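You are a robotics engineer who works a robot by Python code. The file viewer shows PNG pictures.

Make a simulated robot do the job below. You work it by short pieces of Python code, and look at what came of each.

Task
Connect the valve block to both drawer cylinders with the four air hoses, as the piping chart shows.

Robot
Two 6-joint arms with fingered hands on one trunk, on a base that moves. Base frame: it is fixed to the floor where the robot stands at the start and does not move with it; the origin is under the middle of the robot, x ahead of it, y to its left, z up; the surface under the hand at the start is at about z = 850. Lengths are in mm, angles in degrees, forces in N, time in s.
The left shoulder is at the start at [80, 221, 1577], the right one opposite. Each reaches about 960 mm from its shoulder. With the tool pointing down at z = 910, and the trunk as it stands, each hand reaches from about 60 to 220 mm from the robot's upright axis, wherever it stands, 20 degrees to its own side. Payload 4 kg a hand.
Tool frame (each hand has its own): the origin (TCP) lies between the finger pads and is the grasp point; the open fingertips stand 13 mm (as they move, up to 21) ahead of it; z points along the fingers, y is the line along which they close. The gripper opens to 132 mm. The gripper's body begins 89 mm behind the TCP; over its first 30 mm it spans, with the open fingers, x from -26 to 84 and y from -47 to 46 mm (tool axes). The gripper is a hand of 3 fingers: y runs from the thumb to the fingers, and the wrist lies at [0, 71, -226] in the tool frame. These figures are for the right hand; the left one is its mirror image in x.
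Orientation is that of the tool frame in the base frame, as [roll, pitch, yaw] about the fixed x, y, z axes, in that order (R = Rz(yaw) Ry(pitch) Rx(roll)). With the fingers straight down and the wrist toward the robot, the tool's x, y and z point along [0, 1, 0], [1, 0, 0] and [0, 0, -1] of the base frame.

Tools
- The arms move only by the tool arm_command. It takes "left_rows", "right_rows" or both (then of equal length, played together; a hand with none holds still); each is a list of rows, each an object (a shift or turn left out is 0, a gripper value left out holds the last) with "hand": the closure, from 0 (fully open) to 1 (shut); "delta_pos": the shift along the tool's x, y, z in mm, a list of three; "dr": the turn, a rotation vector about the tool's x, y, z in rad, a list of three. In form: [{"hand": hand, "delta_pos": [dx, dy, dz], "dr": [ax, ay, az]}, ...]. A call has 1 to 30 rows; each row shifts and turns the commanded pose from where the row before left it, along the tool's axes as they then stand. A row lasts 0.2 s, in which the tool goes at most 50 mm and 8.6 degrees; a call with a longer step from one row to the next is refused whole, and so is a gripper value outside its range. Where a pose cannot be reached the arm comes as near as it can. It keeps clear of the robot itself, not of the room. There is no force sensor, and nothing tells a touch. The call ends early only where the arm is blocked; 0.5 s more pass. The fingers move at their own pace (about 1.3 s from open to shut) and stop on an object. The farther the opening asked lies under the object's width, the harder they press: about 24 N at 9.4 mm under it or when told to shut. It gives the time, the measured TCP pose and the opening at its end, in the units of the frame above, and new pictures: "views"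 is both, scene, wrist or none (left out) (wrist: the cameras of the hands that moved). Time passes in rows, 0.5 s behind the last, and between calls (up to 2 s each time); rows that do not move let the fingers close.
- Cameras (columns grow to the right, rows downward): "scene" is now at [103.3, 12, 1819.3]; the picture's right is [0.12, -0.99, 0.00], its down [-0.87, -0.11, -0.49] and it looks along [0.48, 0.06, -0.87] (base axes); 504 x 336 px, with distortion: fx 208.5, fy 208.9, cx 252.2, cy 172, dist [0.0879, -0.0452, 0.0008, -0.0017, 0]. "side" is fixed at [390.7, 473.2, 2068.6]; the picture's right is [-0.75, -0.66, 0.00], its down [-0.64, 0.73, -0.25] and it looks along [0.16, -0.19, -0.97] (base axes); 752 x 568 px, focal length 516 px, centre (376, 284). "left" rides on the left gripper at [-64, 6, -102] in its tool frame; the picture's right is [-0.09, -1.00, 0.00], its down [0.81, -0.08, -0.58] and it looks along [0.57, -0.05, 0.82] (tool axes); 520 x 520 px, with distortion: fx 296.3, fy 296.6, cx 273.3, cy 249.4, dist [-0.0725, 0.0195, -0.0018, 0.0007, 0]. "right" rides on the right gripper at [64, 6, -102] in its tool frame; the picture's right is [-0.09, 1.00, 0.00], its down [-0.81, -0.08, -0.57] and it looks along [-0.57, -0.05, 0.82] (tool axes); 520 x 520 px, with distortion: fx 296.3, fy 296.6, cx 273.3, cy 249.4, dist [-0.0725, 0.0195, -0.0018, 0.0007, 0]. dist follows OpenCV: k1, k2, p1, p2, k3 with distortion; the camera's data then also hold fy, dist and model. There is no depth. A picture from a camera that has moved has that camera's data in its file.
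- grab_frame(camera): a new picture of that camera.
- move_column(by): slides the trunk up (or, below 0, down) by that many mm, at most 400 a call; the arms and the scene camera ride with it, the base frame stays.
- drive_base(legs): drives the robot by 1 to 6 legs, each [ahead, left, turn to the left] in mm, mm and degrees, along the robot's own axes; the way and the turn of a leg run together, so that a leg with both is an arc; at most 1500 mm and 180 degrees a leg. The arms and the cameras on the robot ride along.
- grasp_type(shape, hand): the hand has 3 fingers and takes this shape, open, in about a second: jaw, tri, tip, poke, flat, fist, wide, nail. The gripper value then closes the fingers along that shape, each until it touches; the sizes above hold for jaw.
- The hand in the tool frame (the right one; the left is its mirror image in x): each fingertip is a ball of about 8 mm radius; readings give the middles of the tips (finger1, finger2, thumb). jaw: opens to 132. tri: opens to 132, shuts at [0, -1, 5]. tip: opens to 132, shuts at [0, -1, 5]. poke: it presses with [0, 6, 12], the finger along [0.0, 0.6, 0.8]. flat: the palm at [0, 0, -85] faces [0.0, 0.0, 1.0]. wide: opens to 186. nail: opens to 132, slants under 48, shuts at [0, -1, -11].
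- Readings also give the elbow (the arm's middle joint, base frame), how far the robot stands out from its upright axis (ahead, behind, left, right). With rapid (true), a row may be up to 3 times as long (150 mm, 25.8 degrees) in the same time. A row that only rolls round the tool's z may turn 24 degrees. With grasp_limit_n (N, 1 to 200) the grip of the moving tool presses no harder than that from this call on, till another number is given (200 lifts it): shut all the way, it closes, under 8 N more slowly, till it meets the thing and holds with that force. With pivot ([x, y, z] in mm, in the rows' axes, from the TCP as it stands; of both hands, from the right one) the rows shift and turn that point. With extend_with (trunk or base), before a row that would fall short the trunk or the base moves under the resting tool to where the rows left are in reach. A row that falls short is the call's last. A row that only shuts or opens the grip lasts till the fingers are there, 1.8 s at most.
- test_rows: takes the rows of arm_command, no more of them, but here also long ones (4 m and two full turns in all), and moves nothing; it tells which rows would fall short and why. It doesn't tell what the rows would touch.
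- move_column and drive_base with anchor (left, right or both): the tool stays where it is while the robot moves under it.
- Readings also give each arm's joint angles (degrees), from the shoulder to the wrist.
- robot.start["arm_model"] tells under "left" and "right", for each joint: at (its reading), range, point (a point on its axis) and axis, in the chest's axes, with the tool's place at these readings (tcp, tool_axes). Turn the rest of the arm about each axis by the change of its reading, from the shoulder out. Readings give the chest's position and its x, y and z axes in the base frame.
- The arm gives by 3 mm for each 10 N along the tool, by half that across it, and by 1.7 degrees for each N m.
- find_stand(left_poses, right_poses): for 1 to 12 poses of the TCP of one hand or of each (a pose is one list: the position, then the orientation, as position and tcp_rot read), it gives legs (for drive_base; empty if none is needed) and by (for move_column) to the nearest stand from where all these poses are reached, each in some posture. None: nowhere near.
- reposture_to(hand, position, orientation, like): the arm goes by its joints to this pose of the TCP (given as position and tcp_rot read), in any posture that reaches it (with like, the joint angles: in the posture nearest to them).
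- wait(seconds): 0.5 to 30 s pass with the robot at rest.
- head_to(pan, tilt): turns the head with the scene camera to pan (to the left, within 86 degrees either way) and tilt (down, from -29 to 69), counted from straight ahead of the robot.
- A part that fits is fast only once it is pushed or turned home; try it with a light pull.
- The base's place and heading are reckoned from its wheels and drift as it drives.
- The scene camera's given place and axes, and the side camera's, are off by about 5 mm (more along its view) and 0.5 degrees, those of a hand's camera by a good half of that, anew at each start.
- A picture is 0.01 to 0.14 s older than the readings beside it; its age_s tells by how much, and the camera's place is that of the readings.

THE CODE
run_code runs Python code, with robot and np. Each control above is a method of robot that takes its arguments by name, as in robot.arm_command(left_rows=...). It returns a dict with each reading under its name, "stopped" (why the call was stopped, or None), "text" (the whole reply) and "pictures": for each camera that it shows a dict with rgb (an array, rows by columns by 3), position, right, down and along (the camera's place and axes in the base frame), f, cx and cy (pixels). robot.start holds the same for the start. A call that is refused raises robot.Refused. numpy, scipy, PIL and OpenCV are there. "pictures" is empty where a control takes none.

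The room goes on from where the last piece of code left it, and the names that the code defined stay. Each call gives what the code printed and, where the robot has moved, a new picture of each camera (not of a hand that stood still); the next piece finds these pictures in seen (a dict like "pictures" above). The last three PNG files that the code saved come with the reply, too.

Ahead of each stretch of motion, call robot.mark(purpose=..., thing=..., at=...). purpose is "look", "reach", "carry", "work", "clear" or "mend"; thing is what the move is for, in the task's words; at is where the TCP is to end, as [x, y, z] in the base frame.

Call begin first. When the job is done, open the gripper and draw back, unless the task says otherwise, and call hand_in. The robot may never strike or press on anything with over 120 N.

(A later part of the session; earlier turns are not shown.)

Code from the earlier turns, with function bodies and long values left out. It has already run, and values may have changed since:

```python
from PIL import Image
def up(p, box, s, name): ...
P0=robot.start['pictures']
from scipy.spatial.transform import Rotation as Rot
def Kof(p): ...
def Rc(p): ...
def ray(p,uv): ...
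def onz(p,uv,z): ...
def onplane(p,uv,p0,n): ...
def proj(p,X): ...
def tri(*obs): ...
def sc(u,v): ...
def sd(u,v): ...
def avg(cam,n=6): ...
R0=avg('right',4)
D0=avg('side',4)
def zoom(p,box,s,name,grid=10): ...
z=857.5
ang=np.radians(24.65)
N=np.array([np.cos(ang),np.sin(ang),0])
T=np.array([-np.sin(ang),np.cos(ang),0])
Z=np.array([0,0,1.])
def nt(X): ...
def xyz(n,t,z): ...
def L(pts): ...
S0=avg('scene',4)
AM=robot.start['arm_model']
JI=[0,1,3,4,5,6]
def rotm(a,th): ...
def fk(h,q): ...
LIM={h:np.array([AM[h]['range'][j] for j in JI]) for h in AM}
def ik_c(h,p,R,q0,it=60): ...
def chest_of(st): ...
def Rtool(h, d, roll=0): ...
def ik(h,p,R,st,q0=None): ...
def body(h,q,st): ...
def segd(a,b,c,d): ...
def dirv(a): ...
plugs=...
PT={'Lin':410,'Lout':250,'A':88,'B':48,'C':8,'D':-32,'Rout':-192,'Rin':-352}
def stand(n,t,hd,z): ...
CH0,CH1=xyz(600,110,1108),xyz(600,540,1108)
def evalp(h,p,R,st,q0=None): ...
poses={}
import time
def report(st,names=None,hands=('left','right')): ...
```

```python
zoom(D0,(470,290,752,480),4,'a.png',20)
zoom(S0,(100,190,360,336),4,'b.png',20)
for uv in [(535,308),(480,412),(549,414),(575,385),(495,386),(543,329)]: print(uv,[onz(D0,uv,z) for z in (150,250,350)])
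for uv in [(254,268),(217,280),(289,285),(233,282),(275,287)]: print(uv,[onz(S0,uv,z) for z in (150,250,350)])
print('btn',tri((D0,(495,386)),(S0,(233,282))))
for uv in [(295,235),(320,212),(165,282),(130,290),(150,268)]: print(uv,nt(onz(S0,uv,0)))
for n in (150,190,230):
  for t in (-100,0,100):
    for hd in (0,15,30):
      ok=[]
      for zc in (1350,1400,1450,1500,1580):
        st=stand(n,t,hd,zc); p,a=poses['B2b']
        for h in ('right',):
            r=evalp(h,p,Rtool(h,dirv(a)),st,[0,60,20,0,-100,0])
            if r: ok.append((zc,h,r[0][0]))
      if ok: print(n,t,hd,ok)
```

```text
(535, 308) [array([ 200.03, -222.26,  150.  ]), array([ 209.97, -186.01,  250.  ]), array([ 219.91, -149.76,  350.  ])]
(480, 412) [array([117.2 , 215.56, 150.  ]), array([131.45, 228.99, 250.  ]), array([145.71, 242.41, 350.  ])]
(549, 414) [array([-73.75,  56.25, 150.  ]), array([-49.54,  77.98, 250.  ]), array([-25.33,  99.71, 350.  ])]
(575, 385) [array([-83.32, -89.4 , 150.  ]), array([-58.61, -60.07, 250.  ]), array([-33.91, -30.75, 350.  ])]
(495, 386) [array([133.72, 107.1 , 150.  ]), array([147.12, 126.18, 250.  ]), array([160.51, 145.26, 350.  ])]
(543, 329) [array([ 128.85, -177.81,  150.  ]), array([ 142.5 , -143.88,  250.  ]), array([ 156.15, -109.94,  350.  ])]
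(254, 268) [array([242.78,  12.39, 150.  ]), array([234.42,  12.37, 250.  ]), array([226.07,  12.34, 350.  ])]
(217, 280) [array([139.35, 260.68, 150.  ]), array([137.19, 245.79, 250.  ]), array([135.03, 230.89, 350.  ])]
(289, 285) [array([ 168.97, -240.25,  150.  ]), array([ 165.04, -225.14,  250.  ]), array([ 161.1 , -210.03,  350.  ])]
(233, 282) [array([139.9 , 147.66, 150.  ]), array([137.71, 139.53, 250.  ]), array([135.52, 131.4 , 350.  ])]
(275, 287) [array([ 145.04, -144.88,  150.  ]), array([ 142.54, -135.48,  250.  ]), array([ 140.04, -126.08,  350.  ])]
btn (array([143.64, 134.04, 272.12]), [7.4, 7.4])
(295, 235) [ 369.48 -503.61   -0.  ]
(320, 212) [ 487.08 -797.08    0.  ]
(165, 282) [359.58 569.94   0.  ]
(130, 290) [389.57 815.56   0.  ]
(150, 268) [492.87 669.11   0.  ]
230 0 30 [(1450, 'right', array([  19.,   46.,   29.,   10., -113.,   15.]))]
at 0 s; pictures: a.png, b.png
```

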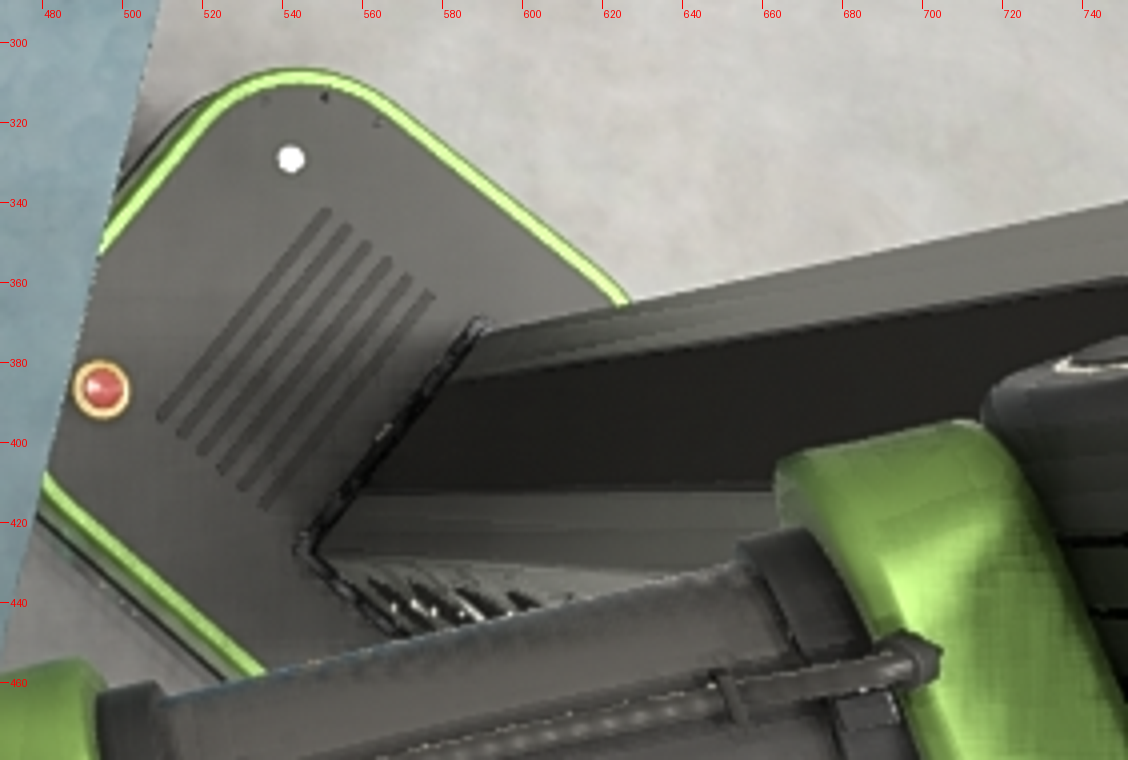

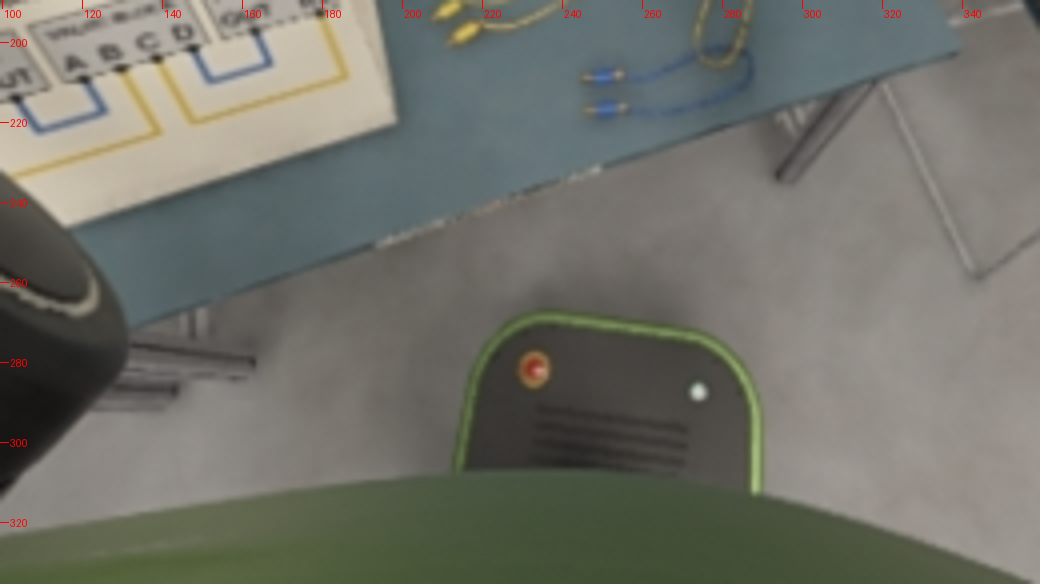

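```python
def best(h,p,a,n,t,hd,zs=(1585,1540,1500,1460,1420,1380,1340),seed=None,roll=0):
    b=None
    for zc in zs:
        st=stand(n,t,hd,zc)
        for q,cl in evalp(h,p,Rtool(h,dirv(a),roll),st,seed):
            m=min((q-LIM[h][:,0]).min(),(LIM[h][:,1]-q).min())
            if m>=3 and q[2]>18 and (b is None or cl>b[0]): b=(cl,zc,q)
    return b
t0=time.time()
for n in (200,250,300):
  for t in (100,170,240):
    for hd in (0,20):
      s=f'{n} {t} {hd}: '
      for k,p,a,seed in [('Lin',xyz(688,410,897),0,[-50,40,40,-20,-90,-40]),('Lout',xyz(688,250,897),0,[-40,30,50,-30,-90,-50]),('B2a',poses['B2a'][0],-94,[0,50,30,0,-100,0]),('B2b',poses['B2b'][0],-94,[0,50,30,0,-100,0])]:
          b=best('right',p,a,n,t,hd,seed=seed); s+=f'{k} {b[:2] if b else None} '
      print(s)
print(time.time()-t0)
```

```text
200 100 0: Lin None Lout (60, 1500) B2a None B2b None 
200 100 20: Lin (67, 1420) Lout (68, 1585) B2a None B2b None 
200 170 0: Lin None Lout (74, 1585) B2a None B2b None 
200 170 20: Lin (63, 1500) Lout (56, 1585) B2a None B2b None 
200 240 0: Lin (50, 1460) Lout (58, 1585) B2a None B2b None 
200 240 20: Lin (73, 1585) Lout (48, 1585) B2a None B2b None 
250 100 0: Lin None Lout (65, 1540) B2a None B2b None 
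250 100 20: Lin (70, 1460) Lout (65, 1585) B2a None B2b (238, 1460) 
250 170 0: Lin None Lout (64, 1585) B2a None B2b None 
250 170 20: Lin (72, 1540) Lout (54, 1585) B2a None B2b (211, 1460) 
250 240 0: Lin (73, 1540) Lout (53, 1585) B2a None B2b None 
250 240 20: Lin (69, 1585) Lout (47, 1585) B2a None B2b None 
300 100 0: Lin None Lout (75, 1585) B2a None B2b None 
300 100 20: Lin (79, 1500) Lout (64, 1585) B2a None B2b None 
300 170 0: Lin (77, 1500) Lout (60, 1585) B2a None B2b None 
300 170 20: Lin (83, 1585) Lout None B2a None B2b None 
300 240 0: Lin (64, 1540) Lout (51, 1585) B2a None B2b None 
300 240 20: Lin (68, 1585) Lout (48, 1585) B2a (205, 1460) B2b None 
24.910191535949707
at 0 s; pictures: none, as the robot has not moved
```

```python
def line(n,t,hd):
    s=f'{n} {t} {hd}: '
    for k,p,a,seed,zs in [('Lin',xyz(688,410,897),0,[-50,40,40,-20,-90,-40],range(1585,1380,-20)),('Lout',xyz(688,250,897),0,[-40,30,50,-30,-90,-50],(1585,1560,1540)),('B2b',poses['B2b'][0],-94,[0,50,30,0,-100,0],range(1585,1380,-20))]:
        b=best('right',p,a,n,t,hd,zs=zs,seed=seed); s+=f'{k} {b[:2] if b else None} '
    return s
for c in [(290,110,10),(290,140,5),(280,120,15),(300,120,10),(270,120,15),(310,140,0)]: print(line(*c))
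st=stand(290,120,10,1585); report(st,hands=('right',))
print('start'); report((3.8,0.1,-0.1,1577),['B1a','B1b','Y1a','Y1b'],('right',))
```

```text
290 110 10: Lin None Lout (67, 1585) B2b (239, 1465) 
290 140 5: Lin (70, 1465) Lout (64, 1585) B2b None 
280 120 15: Lin (74, 1485) Lout (63, 1585) B2b (252, 1485) 
300 120 10: Lin None Lout (65, 1585) B2b (248, 1485) 
270 120 15: Lin (77, 1485) Lout (63, 1585) B2b (234, 1465) 
310 140 0: Lin None Lout (65, 1585) B2b None 
   Lout right [[-43, 24, 50, -24, -107, -37], 75]
   A right [[-29, 2, 80, -32, -107, -54], 54]
   B right [[-24, -2, 84, -34, -105, -58], 66]
   C right [[-18, -5, 87, -35, -102, -63], 86]
   D right [[-12, -7, 90, -37, -98, -68], 112]
   Rout right [[17, -11, 93, -41, -80, -91], 222]
   Rin right [[43, -2, 85, -37, -63, -112], 284]
   Y1a right [[-33, -34, 102, -31, -36, -132], 148]
   Y1b right [[-43, -38, 103, -39, -39, -117], 182]
   B1a right [[-27, -57, 104, -60, -33, -85], 340]
   B1b right [[-9, -60, 103, -69, -20, -89], 365]
   Y2a right [[62, 17, 54, -42, -74, -79], 349]
   Y2b right [[68, 18, 53, -43, -70, -83], 364]
start
   B1a right [[-41, 4, 72, -25, -42, -140], 340]
   B1b right [[-44, -2, 79, -27, -44, -136], 365]
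   Y1b right [[-50, 42, 11, -26, -15, -147], 183, [-50, 41, 13, -24, -16, -149], 183]
at 0 s; pictures: none, as the robot has not moved
```

```python
from scipy.spatial.transform import Slerp
from scipy.interpolate import PchipInterpolator
last=robot.start
def eul(r): return Rot.from_euler('xyz',r,degrees=True).as_matrix()
def meas(h='right',r=None):
    r=r or last; return np.array(r[h+'_position'],float), eul(r[h+'_tcp_rot'])
CMD={h:meas(h) for h in ('left','right')}
def plan(wps,h='right',v=42,w=7.8,start=None,ease=True,nmin=1):
    """wps: list of (p,R); smooth path through them, returns list of poses per row"""
    p0,R0_=start or CMD[h]; Ps=[p0]+[np.array(x[0],float) for x in wps]; Rs=[R0_]+[x[1] for x in wps]
    c=[0]
    for i in range(len(wps)):
        c.append(c[-1]+max(np.linalg.norm(Ps[i+1]-Ps[i])/v,np.degrees(Rot.from_matrix(Rs[i].T@Rs[i+1]).magnitude())/w,1e-3))
    c=np.array(c); Pi=PchipInterpolator(c,np.array(Ps)); Ri=Slerp(c,Rot.from_matrix(np.array(Rs)))
    s=np.linspace(0,c[-1],600); PP=Pi(s); RR=Ri(s)
    ds=np.maximum(np.linalg.norm(np.diff(PP,axis=0),axis=1)/v,np.degrees((RR[:-1].inv()*RR[1:]).magnitude())/w)+1e-9
    L=np.r_[0,np.cumsum(ds)]
    n=max(nmin,int(np.ceil(L[-1]+(1 if ease and L[-1]>1.5 else 0))))
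    wt=np.ones(n)
    if ease and n>2: wt[0]=wt[-1]=.5
    u=np.cumsum(wt)/wt.sum()*L[-1]; ss=np.clip(np.interp(u,L,s),0,c[-1])
    return [(Pi(x),Ri(x).as_matrix()) for x in ss]
def torows(ps,h='right',hand=None,start=None):
    p,R=start or CMD[h]; rows=[]
    for i,(p1,R1) in enumerate(ps):
        row={'delta_pos':[float(x) for x in R.T@(p1-p)],'dr':[float(x) for x in Rot.from_matrix(R.T@R1).as_rotvec()]}
        hv=hand[i] if isinstance(hand,(list,np.ndarray)) else hand
        if hv is not None: row['hand']=float(hv)
        rows.append(row); p,R=p1,R1
    return rows
def aof(R):
    d=-R[:,0]; return np.degrees(np.arctan2(d@T,d@N))
def status(h='right'):
    p,R=meas(h); pc,Rc_=CMD[h]
    print('t',last['time_s'],'stopped',last['stopped'],'| nt',nt(p),'a %.1f'%aof(R),'| meas-cmd',nt(p-pc),'rot',np.degrees(Rot.from_matrix(Rc_.T@R).as_rotvec()),'| w',last[h+'_gripper_width'])
    print('  tips',last[h+'_fingertips'],'q',last[h+'_joint angles'],'chest',last['chest position'])
def run(ps,hand=None,h='right',**kw):
    global last
    for i in range(0,len(ps),30):
        seg=ps[i:i+30]; hv=hand[i:i+30] if isinstance(hand,(list,np.ndarray)) else hand
        last=robot.arm_command(**{h+'_rows':torows(seg,h,hv)},**kw); CMD[h]=seg[-1]
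        if last['stopped']: print('STOPPED',last['text']); CMD[h]=meas(h); break
    status(h); return last
def test(ps,h='right',start=None):
    idx=np.unique(np.linspace(0,len(ps)-1,min(len(ps),30)).round().astype(int))
    r=robot.test_rows(**{h+'_rows':torows([ps[i] for i in idx],h,start=start)}); print(r['text'])
def W(n,t,z,a,roll=0): return (xyz(n,t,z),Rtool('right',dirv(a),roll))
def curstand():
    x,y,hd=last['robot x, y, heading']; return (x,y,hd,last['chest position'][2])
def simulate(ps,st=None,q=None,every=3):
    st=st or curstand(); q=np.array([last['right_joint angles'][j] for j in JI]) if q is None else np.array(q,float); c,Rz=chest_of(st)
    for i,(p,R) in enumerate(ps):
        q,e=ik_c('right',Rz.T@(p+[0,0,5]-c),Rz.T@R,q); pts,tp,tR=body('right',q,st)
        cl=min(segd(pts[2],pts[4],CH0,CH1),segd(pts[1],pts[2],CH0,CH1))
        if i%every==0 or i==len(ps)-1 or e>1.5: print(i,nt(p).round(),q.round(),'err %.1f'%e,'fore %.0f'%cl,'wrist %.0f'%segd(pts[4],pts[5],CH0,CH1))
    return q
ps=plan([W(520,-230,1050,-10),W(440,-145,960,70),W(422,-135,930,80)])
print(len(ps)); simulate(ps); test(ps)
Lp=P0['left']
for uv,zz in [((247,350),852),((320,337),1106),((353,415),852),((320,337),1000),((265,460),1106)]: print(nt(onz(Lp,uv,zz)))
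```

```text
26
0 [ 581. -351. 1105.] [ -13.   66.   10.    6. -115.    9.] err 30.7 fore 536 wrist 501
2 [ 574. -331. 1101.] [ -16.   71.    2.   -3. -109.   -4.] err 35.7 fore 514 wrist 484
3 [ 571. -321. 1098.] [-19.  74.   7.  11. 115.   8.] err 805.0 fore 524 wrist 525
4 [ 567. -312. 1094.] [-26.  71.   7.  59. 115.  60.] err 652.6 fore 434 wrist 434
5 [ 562. -302. 1090.] [-21.  49.  41. 162. 115. 152.] err 77.9 fore 445 wrist 435
6 [ 558. -293. 1086.] [-22.  47.  45. 158. 115. 144.] err 73.1 fore 427 wrist 421
7 [ 553. -283. 1082.] [-24.  44.  49. 154. 115. 136.] err 63.9 fore 409 wrist 407
8 [ 548. -274. 1077.] [-25.  41.  53. 150. 115. 129.] err 51.1 fore 391 wrist 391
9 [ 543. -265. 1072.] [-27.  39.  56. 147. 115. 122.] err 35.4 fore 375 wrist 375
10 [ 537. -256. 1066.] [-28.  36.  60. 144. 115. 116.] err 17.4 fore 361 wrist 361
12 [ 526. -238. 1055.] [-31.  31.  67. 141. 111. 103.] err 0.0 fore 336 wrist 336
15 [ 507. -212. 1038.] [-35.  23.  76. 139. 100.  87.] err 0.0 fore 315 wrist 315
18 [ 487. -186. 1017.] [-38.  16.  83. 142.  87.  71.] err 0.0 fore 310 wrist 309
21 [ 463. -162.  988.] [-40.   9.  88. 148.  73.  55.] err 0.0 fore 320 wrist 306
24 [ 429. -139.  943.] [-41.   2.  89. 157.  57.  37.] err 0.0 fore 340 wrist 312
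25 [ 422. -135.  930.] [-41.   1.  88. 159.  54.  34.] err 0.0 fore 344 wrist 315
right hand would fall short: row 3, 5, 7, 9, 11, 13, 15, 17, 20, 23, 26 (row 3: joint 3 at its end (1 is at the shoulder); short by 11.0 mm and 7.0 degrees; another posture of the arm reaches the last pose; with extend_with the robot looks for a place from which the rows are in reach)
right fingertips at the last pose, as now bent (base frame): [[368.0, 21.0, 927.0], [362.0, 44.0, 927.0], [509.0, 71.0, 928.0]]
[ 938.22 1076.44  852.  ]
[ 708.37  763.89 1106.  ]
[ 747.98 1512.55  852.  ]
[ 727.6   899.06 1000.  ]
[ 882.43 1067.95 1106.  ]
at 0 s; pictures: scene, side
```

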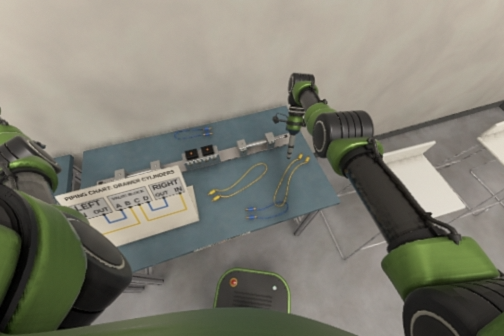

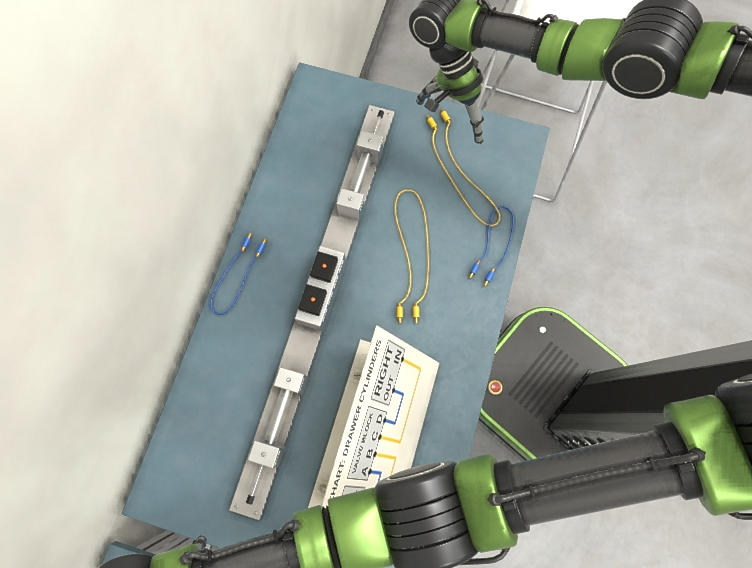

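```python
def qnow(): return np.array([last['right_joint angles'][j] for j in JI])
def jplan(wps,seeds=None,v=42,w=7.8,st=None,q0=None,start=None):
    st=st or curstand(); c,Rz=chest_of(st); q=qnow() if q0 is None else q0; Q=[q]; allw=[start or CMD['right']]+list(wps)
    for i,(p,R) in enumerate(wps):
        q,e=ik_c('right',Rz.T@(p+[0,0,5]-c),Rz.T@R,seeds[i] if seeds and seeds[i] is not None else q); Q.append(q)
        if e>1.5: print('IK miss',i,e,q)
    Q=np.array(Q); d=np.r_[0,np.cumsum(np.abs(np.diff(Q,axis=0)).max(1))]
    off=[];offr=[]
    for q,(p,R) in zip(Q,allw):
        _,tp,tR=body('right',q,st); off.append(p-tp); offr.append(Rot.from_matrix(R@tR.T).as_rotvec())
    Qi=PchipInterpolator(d,Q); off=np.array(off); offr=np.array(offr); out=[]
    for s in np.linspace(0,d[-1],41)[1:]:
        _,tp,tR=body('right',Qi(s),st); o=np.array([np.interp(s,d,off[:,k]) for k in range(3)]); orr=np.array([np.interp(s,d,offr[:,k]) for k in range(3)])
        U,_,Vt=np.linalg.svd(tR); out.append((tp+o,Rot.from_rotvec(orr).as_matrix()@U@Vt))
    out[-1]=wps[-1]
    return plan(out,v=v,w=w,start=start)
ps=jplan([W(520,-230,1050,-5),W(440,-145,960,70),W(422,-135,935,80)],seeds=[[-30,25,65,-35,-100,-70],None,None])
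print(len(ps)); simulate(ps,every=2); test(ps)
print([ (i,round(aof(R)),round(np.degrees(np.arccos(-R[2,2])))) for i,(p,R) in enumerate(ps)])
```

```text
27
0 [ 588. -357. 1106.] [ -13.   69.    4.    5. -111.   10.] err 3.9 fore 539 wrist 504
1 [ 599. -358. 1105.] [ -14.   68.    5.    0. -109.    4.] err 2.8 fore 527 wrist 496
2 [ 609. -357. 1105.] [ -15.   64.   14.   -5. -111.   -1.] err 0.9 fore 513 wrist 488
4 [ 622. -348. 1105.] [ -18.   57.   28.  -15. -113.  -14.] err 0.0 fore 482 wrist 468
6 [ 626. -330. 1104.] [ -21.   52.   38.  -24. -113.  -28.] err 0.0 fore 450 wrist 445
8 [ 617. -307. 1098.] [ -24.   46.   48.  -31. -112.  -42.] err 0.0 fore 416 wrist 416
10 [ 596. -281. 1087.] [ -27.   40.   57.  -36. -110.  -56.] err 0.0 fore 383 wrist 383
12 [ 565. -256. 1072.] [ -30.   34.   64.  -39. -108.  -70.] err 0.0 fore 354 wrist 354
14 [ 527. -233. 1053.] [ -32.   28.   71.  -41. -106.  -84.] err 0.0 fore 332 wrist 332
16 [ 495. -214. 1035.] [ -34.   23.   76.  -40. -101.  -96.] err 0.0 fore 318 wrist 318
18 [ 479. -196. 1019.] [ -36.   18.   81.  -37.  -93. -107.] err 0.0 fore 313 wrist 313
20 [ 469. -179. 1003.] [ -38.   14.   85.  -34.  -84. -116.] err 0.0 fore 315 wrist 312
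22 [ 459. -161.  986.] [ -39.    9.   88.  -30.  -74. -126.] err 0.0 fore 321 wrist 308
24 [ 442. -146.  963.] [ -41.    4.   90.  -26.  -63. -137.] err 0.0 fore 332 wrist 308
26 [ 422. -135.  935.] [ -41.    1.   89.  -21.  -55. -147.] err 0.0 fore 345 wrist 315
every row is in reach
right fingertips at the last pose, as now bent (base frame): [[368.0, 21.0, 931.0], [362.0, 44.0, 931.0], [509.0, 70.0, 933.0]]
code11:20: RuntimeWarning: invalid value encountered in arccos
  print([ (i,round(aof(R)),round(np.degrees(np.arccos(-R[2,2])))) for i,(p,R) in enumerate(ps)])
Traceback (most recent call last):
  File "code11", line 20, in <module>
    print([ (i,round(aof(R)),round(np.degrees(np.arccos(-R[2,2])))) for i,(p,R) in enumerate(ps)])
                             ~~~~~^^^^^^^^^^^^^^^^^^^^^^^^^^^^^^^^
ValueError: cannot convert float NaN to integer
at 0 s; pictures: scene, side
```

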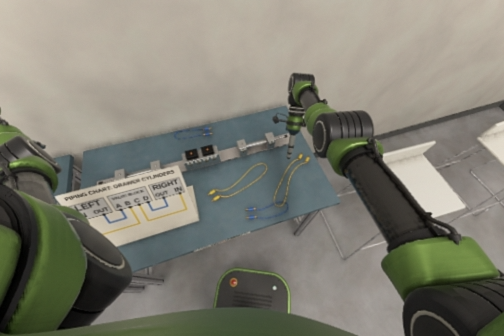

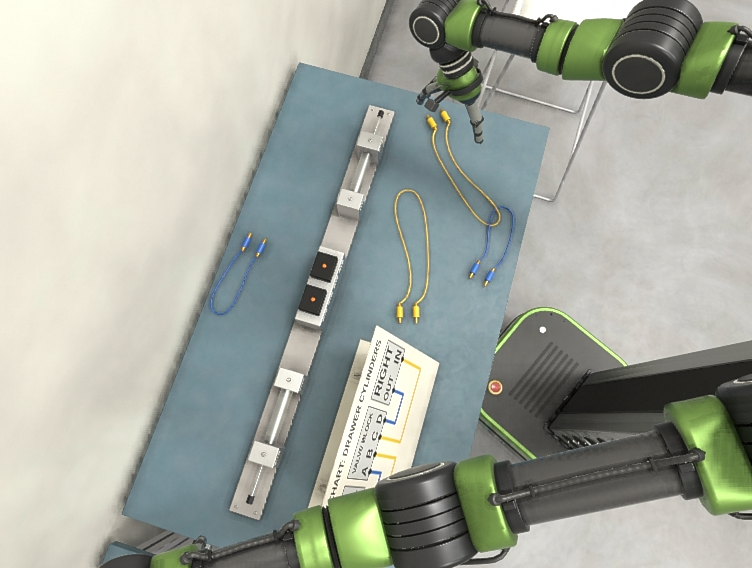

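```python
robot.mark(purpose='reach',thing='blue air hose (near one), first plug',at=[float(x) for x in xyz(422,-135,862)])
PS1=ps
run(PS1[:17],hand=0.0)
VIEWS={}
def snap(name,n=3,cam='right'):
    p=avg(cam,n); p['tcp']=meas('right'); p['tips']=np.array(last['right_fingertips']); p['base']=list(last['robot x, y, heading']); VIEWS[name]=p; return p
R0['tcp']=meas('right',robot.start); R0['tips']=np.array(robot.start['right_fingertips']); VIEWS['start']=R0
V1=snap('v1')
Image.fromarray(V1['rgb'][::-1,::-1]).resize((1300,1300),Image.BICUBIC).save('a.png')
```

```text
t 4.0 stopped None | nt [ 492.4  -214.52 1036.3 ] a 7.3 | meas-cmd [-2.91 -0.35  1.3 ] rot [ 0.1  -0.01 -0.09] | w 132.1
  tips [[12.1, 74.1, 5.8], [-11.8, 73.9, 5.0], [0.0, -75.0, 3.8]] q [-34.2, 21.9, 0.0, 78.0, -39.9, -101.3, -96.5] chest [3.7, 2.7, 1576.5]
at 4 s; pictures: scene, right, side, a.png
```

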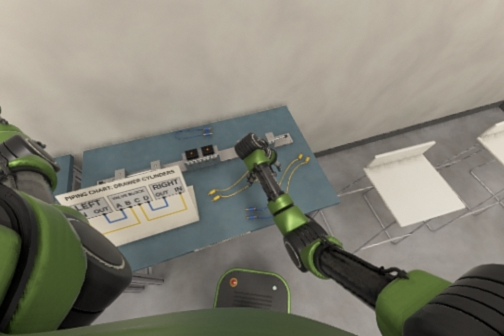

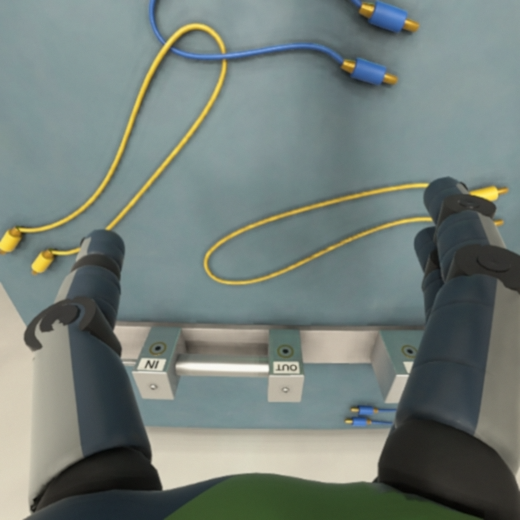

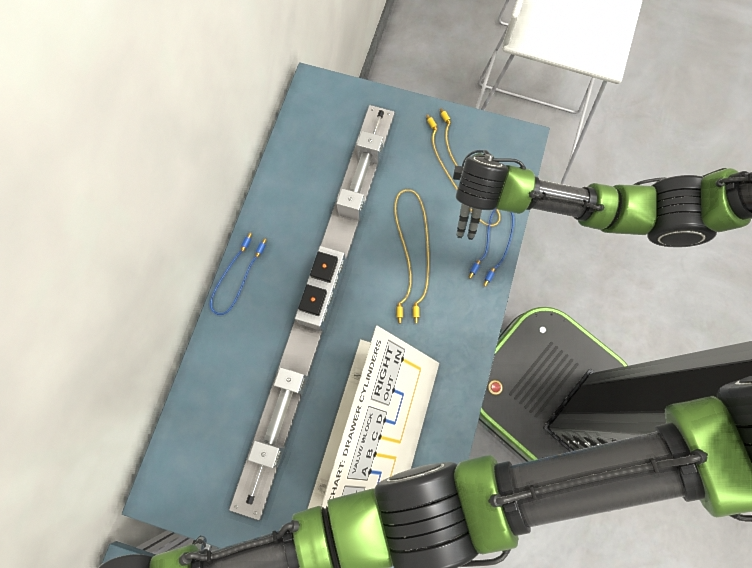

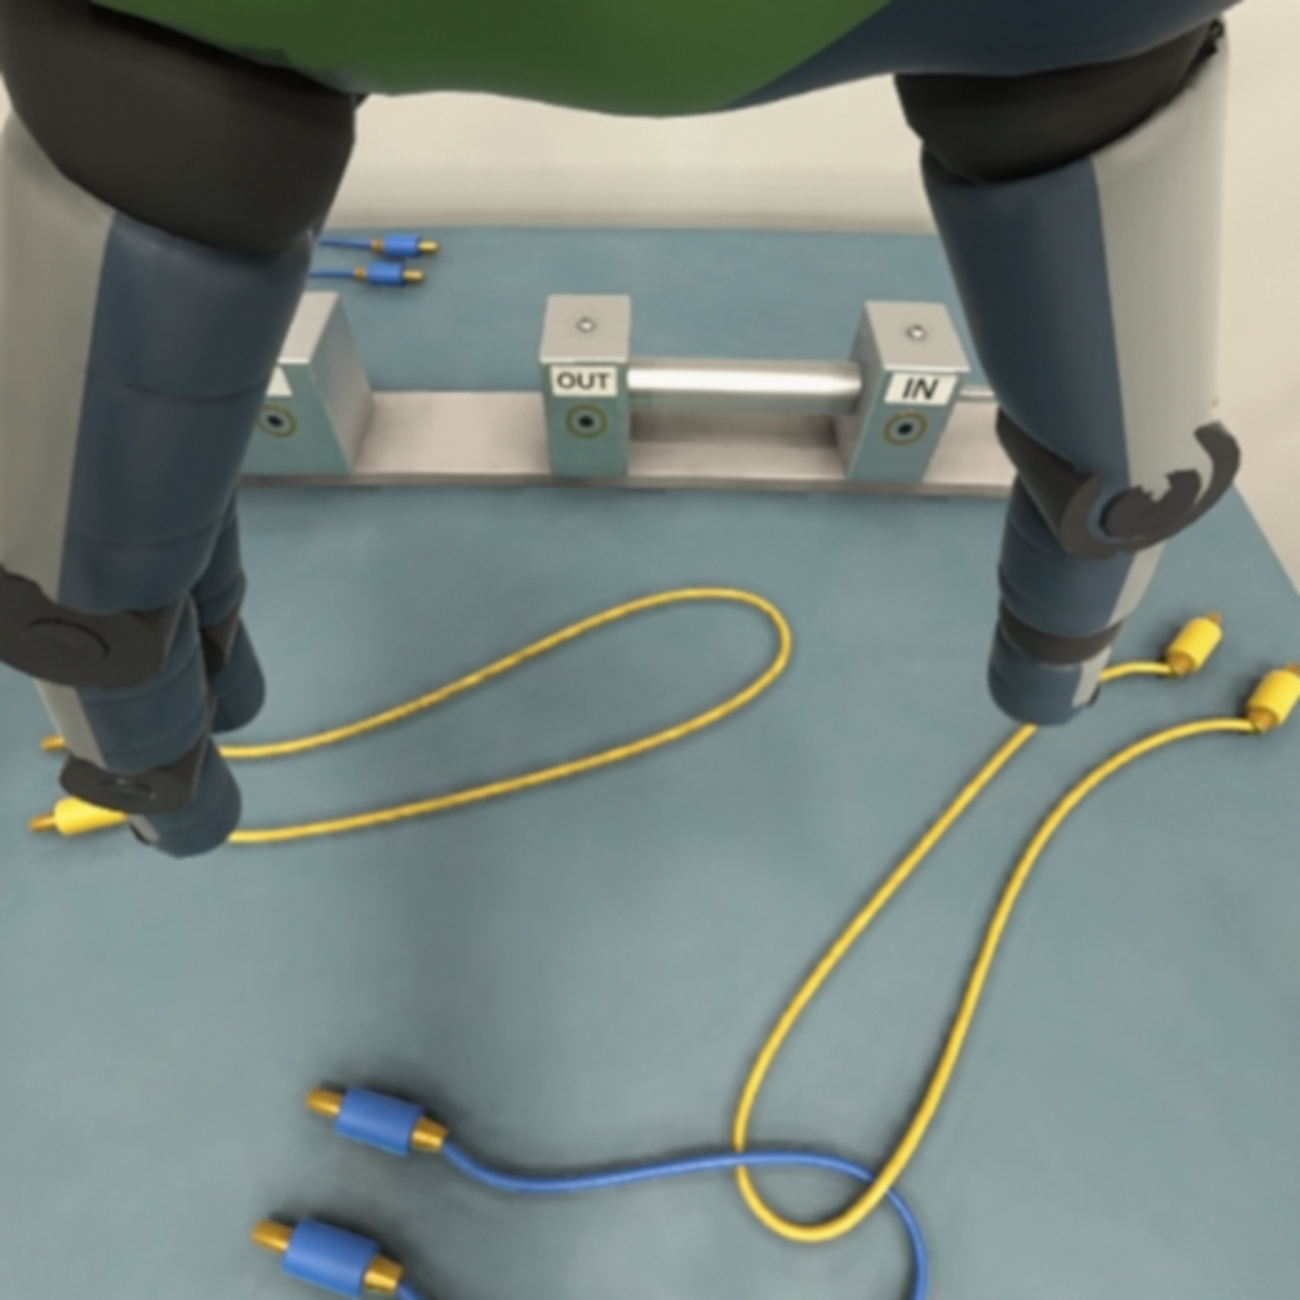

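```python
print(last['text'])
zoom(V1,(330,0,430,95),11,'a.png')
a=zoom(V1,(130,320,190,400),7,None); b=zoom(V1,(255,320,315,400),7,None); c=zoom(V1,(370,320,430,400),7,None)
def hcat(ims,name):
    im=Image.new('RGB',(sum(i.width for i in ims),max(i.height for i in ims))); x=0
    for i in ims: im.paste(i,(x,0)); x+=i.width
    im.save(name)
hcat([a,b,c],'b.png')
zoom(V1,(0,215,80,285),12,'c.png')
for k,p in VIEWS.items():
    tp,tR=p['tcp']; print(k,tR.T@(p['position']-tp),(tR.T@Rc(p)).round(4).tolist())
```

```text
time_s: 4.0
left_position: [392.5, 805.4, 1206.1]
left_tcp_rot: [-179.8, 0.1, 90.0]
left_gripper_width: 131.7
left_shape: jaw
left_fingertips: [[-11.6, 73.1, 4.8], [11.7, 74.1, 4.6], [0.1, -75.6, 4.3]]
left_joint angles: [56.7, 63.0, 0.0, 32.3, -36.3, -114.9, -66.7]
left_elbow: [273.9, 512.8, 1440.2]
right_position: [537.0, 10.4, 1036.3]
right_tcp_rot: [179.1, -3.1, -148.0]
right_gripper_width: 132.1
right_shape: jaw
right_fingertips: [[12.1, 74.1, 5.8], [-11.8, 73.9, 5.0], [0.0, -75.0, 3.8]]
right_joint angles: [-34.2, 21.9, 0.0, 78.0, -39.9, -101.3, -96.5]
right_elbow: [225.4, -121.9, 1245.1]
right joints allow a turn about the tool's z of: [20.0, -70.0]
trunk travel left (down, up): [-829.0, 11.0]
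robot x, y, heading: [3.8, 0.1, -0.1]
stands out: [590.0, 290.0, 859.0, 317.0]
chest position: [3.7, 2.7, 1576.5]
chest axes: [[1.0, 0.0, -0.0023], [0.0, 1.0, -0.0024], [0.0023, 0.0024, 1.0]]
head pan, tilt: [6.9, 60.7]
start [  64.32    5.72 -101.52] [[-0.0927, -0.8148, -0.5724], [0.9957, -0.0756, -0.0536], [0.0003, -0.5748, 0.8182]]
v1 [  64.94    6.12 -102.05] [[-0.0922, -0.8142, -0.573], [0.9958, -0.0755, -0.053], [-0.0001, -0.5755, 0.8178]]
at 4 s; pictures: a.png, b.png, c.png
```

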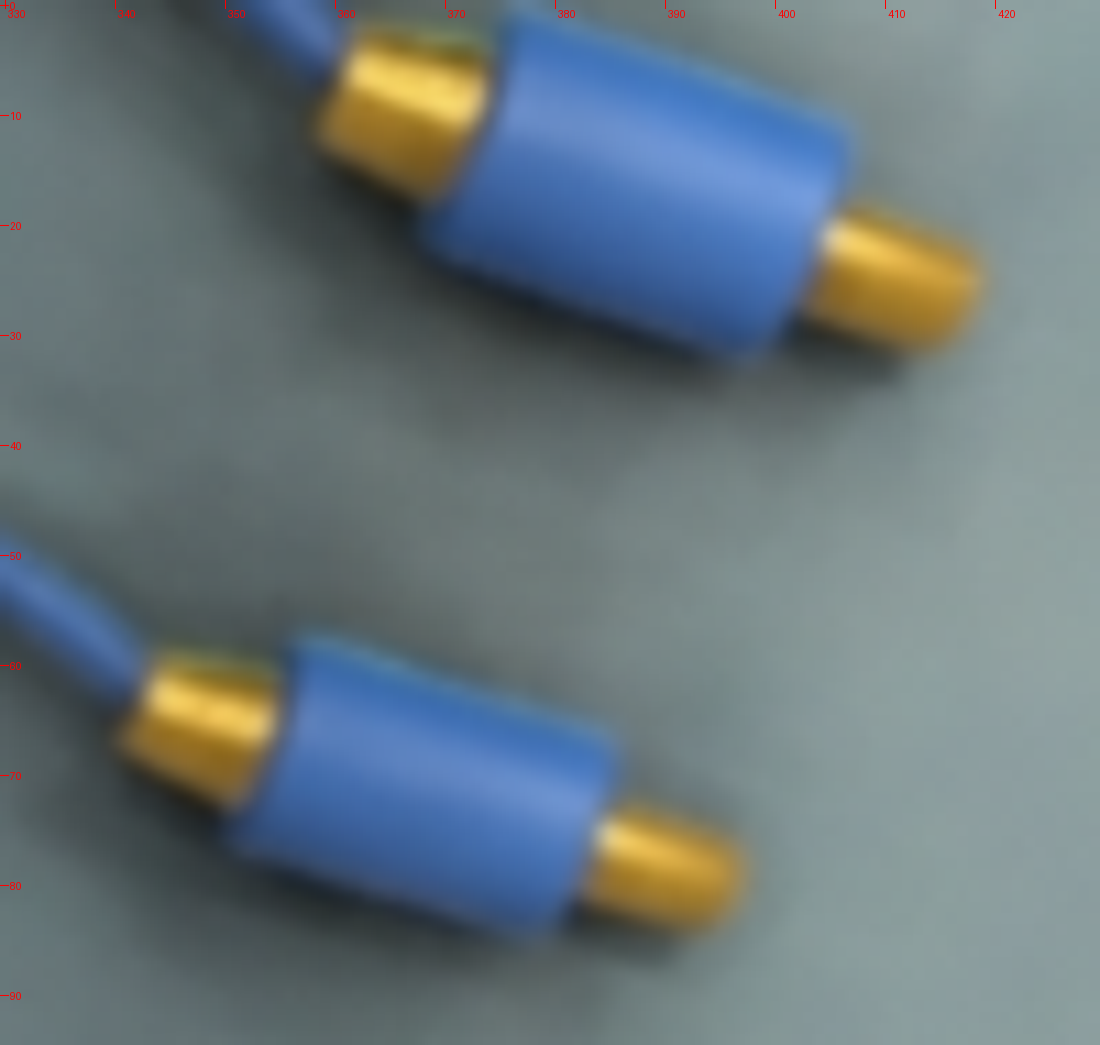

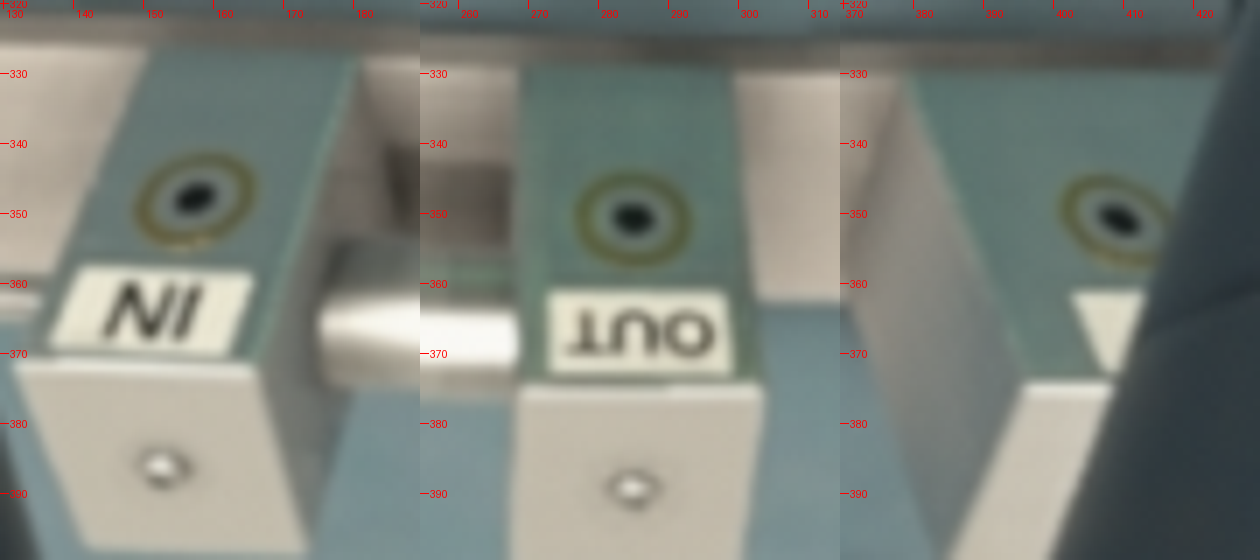

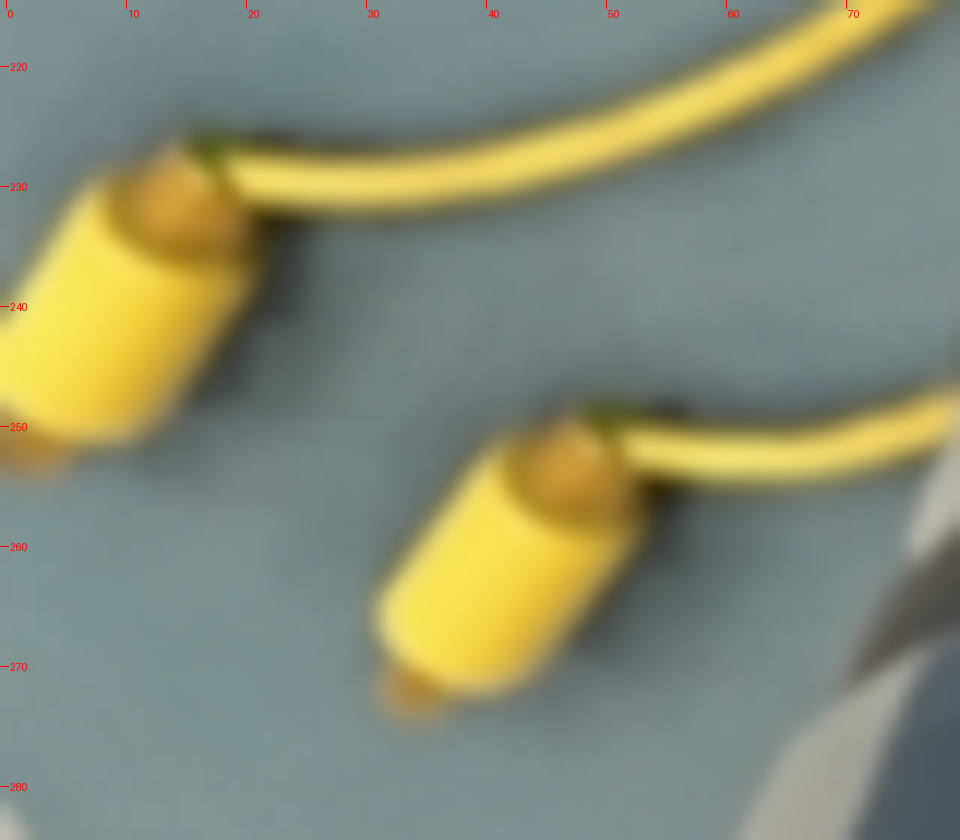

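```python
for k,a,b in [('Rin hole',(414.4,31),(157.3,347.7)),('screw',(471,7.5),(152.6,386.3)),('Y2a tail',(340,185.5),(50,250)),('Y2b tail',(328,212.5),(17.7,227.5)),('Y2a sleeve',(356.3,190.4),(42,261.5)),('B1a tail',(28.7,20.3),(341,62.5)),('cross1',(103,113.5),(223.5,56.5)),('cross2',(129.3,152),(167.5,46.5))]:
    X,e=tri((R0,a),(V1,b)); print(k,nt(X),e)
for uv in [(157.3,347.7),(285,350.6),(409.4,350.7)]: print(nt(onplane(V1,uv,xyz(729,0,0),N)),nt(onz(V1,uv,895)))
X=np.array([onz(V1,p,858) for p in [(341,62.5),(352.5,66.5),(381.5,76),(396.5,80.5)]]); print(nt(X),np.linalg.norm(np.diff(X,axis=0),axis=1))
X=np.array([onz(V1,p,858) for p in [(359.5,6.3),(371.5,10.3),(402,22),(417.8,27.5)]]); print(nt(X),np.linalg.norm(np.diff(X,axis=0),axis=1))
# fingertips in the picture
tp,tR=V1['tcp']
from PIL import ImageDraw
def drawballs(p,im,box,s,r=8):
    tp,tR=p['tcp']; d=ImageDraw.Draw(im)
    for t in p['tips']:
        c=tp+tR@t; v=c-p['position']; dist=np.linalg.norm(v); v/=dist; e1=np.cross(v,[0.3,0.5,0.8]); e1/=np.linalg.norm(e1); e2=np.cross(v,e1)
        th=np.linspace(0,2*np.pi,40)[:,None]; uv=proj(p,c+r*(np.cos(th)*e1+np.sin(th)*e2))
        d.line([tuple(x) for x in (uv-box[:2]+.5)*s],fill='red')
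    return im
b1=(60,210,140,330); b2=(400,160,480,280)
hcat([drawballs(V1,zoom(V1,b,8,None),np.array(b),8) for b in (b1,b2)],'a.png')
```

```text
Rin hole [ 724.28 -346.94  905.05] [1.6, 1.6]
screw [ 753.08 -347.71  938.26] [1.5, 1.5]
Y2a tail [ 613.67 -464.6   864.86] [1.9, 1.9]
Y2b tail [ 585.54 -491.46  864.83] [2.1, 2.1]
Y2a sleeve [ 629.   -479.62  866.3 ] [2.2, 2.2]
B1a tail [ 426.34 -161.84  869.85] [0.7, 0.7]
cross1 [ 424.92 -256.1   868.75] [2.0, 2.0]
cross2 [ 418.33 -301.43  865.33] [2.9, 2.9]
[ 729.   -347.29  901.72] [ 737.28 -350.92  895.  ]
[ 729.   -190.25  901.51] [ 737.02 -189.51  895.  ]
[729.   -32.58 901.17] [736.59 -27.84 895.  ]
[[ 426.28 -158.75  858.  ]
 [ 428.71 -148.69  858.  ]
 [ 434.43 -122.75  858.  ]
 [ 437.09 -109.03  858.  ]] [10.35 26.56 13.98]
[[ 387.76 -149.77  858.  ]
 [ 389.76 -139.97  858.  ]
 [ 395.85 -114.2   858.  ]
 [ 398.67 -100.54  858.  ]] [10.01 26.47 13.95]
at 4 s; pictures: a.png
```

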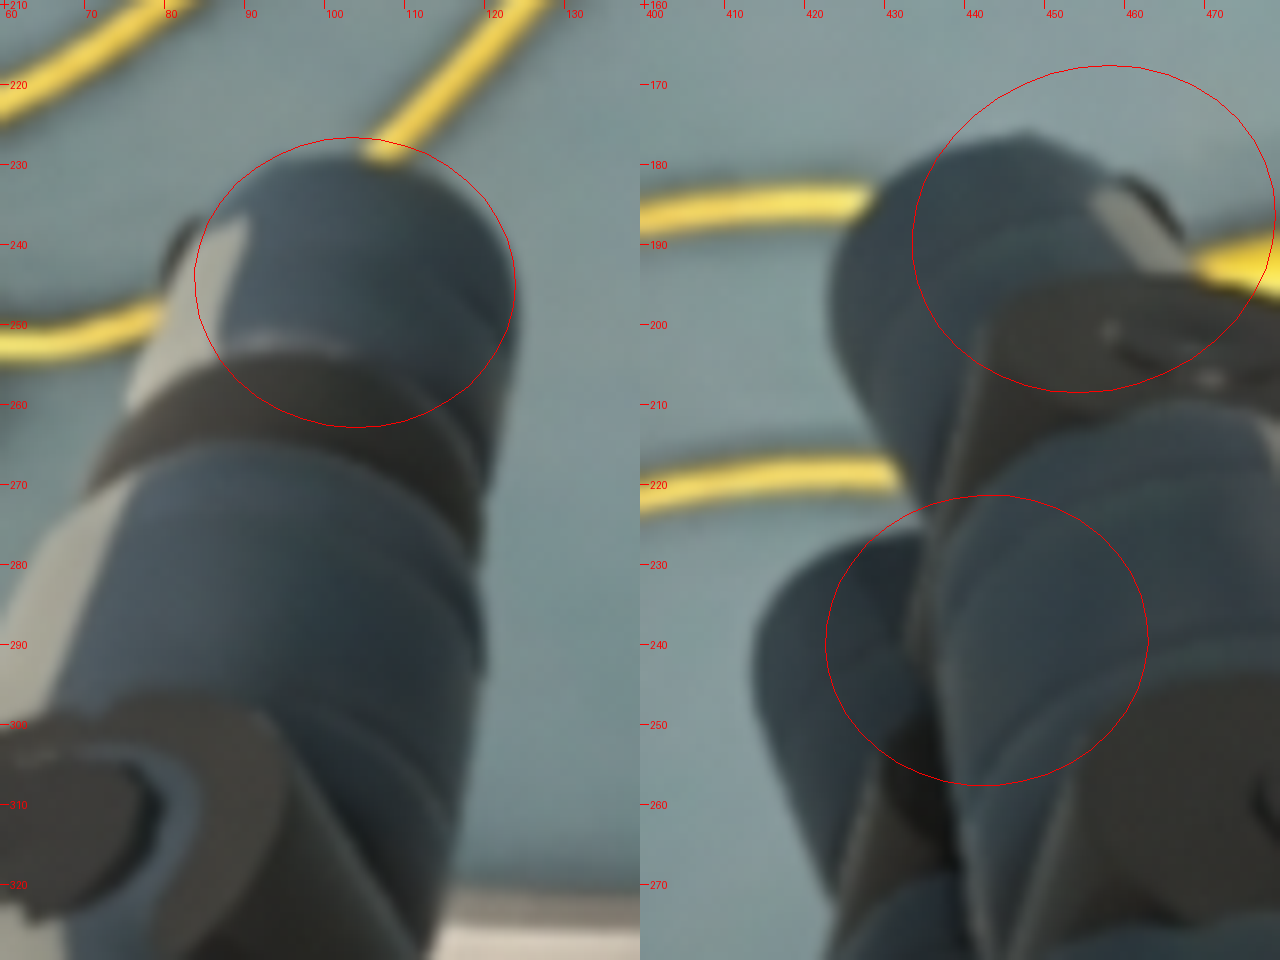

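```python
ps=jplan([W(445,-152,965,62),W(427,-141,922,77.5)])
print(len(ps)); simulate(ps)
run(ps,hand=0.79)
V2=snap('v2')
Image.fromarray(V2['rgb'][::-1,::-1]).resize((1300,1300),Image.BICUBIC).save('a.png')
```

```text
11
0 [ 493. -209. 1032.] [-35.  22.  78. -39. -99. -98.] err 0.1 fore 316 wrist 316
3 [ 474. -180. 1010.] [ -38.   14.   85.  -37.  -87. -111.] err 0.0 fore 312 wrist 310
6 [ 453. -157.  980.] [ -40.    8.   88.  -32.  -73. -124.] err 0.0 fore 320 wrist 307
9 [ 432. -144.  934.] [ -41.    3.   87.  -24.  -57. -141.] err 0.0 fore 337 wrist 313
10 [ 427. -141.  922.] [ -41.    2.   86.  -22.  -54. -144.] err 0.0 fore 341 wrist 316
t 7.5 stopped None | nt [ 424.04 -142.43  922.8 ] a 77.6 | meas-cmd [-2.96 -1.43  0.8 ] rot [ 0.2  -0.2  -0.05] | w 27.2
  tips [[12.6, 21.0, 5.1], [-12.3, 21.1, 4.6], [-0.3, -22.9, 3.7]] q [-40.5, 1.1, 0.0, 86.4, -22.4, -52.9, -143.4] chest [3.3, 2.6, 1576.5]
at 7 s; pictures: scene, right, side, a.png
```

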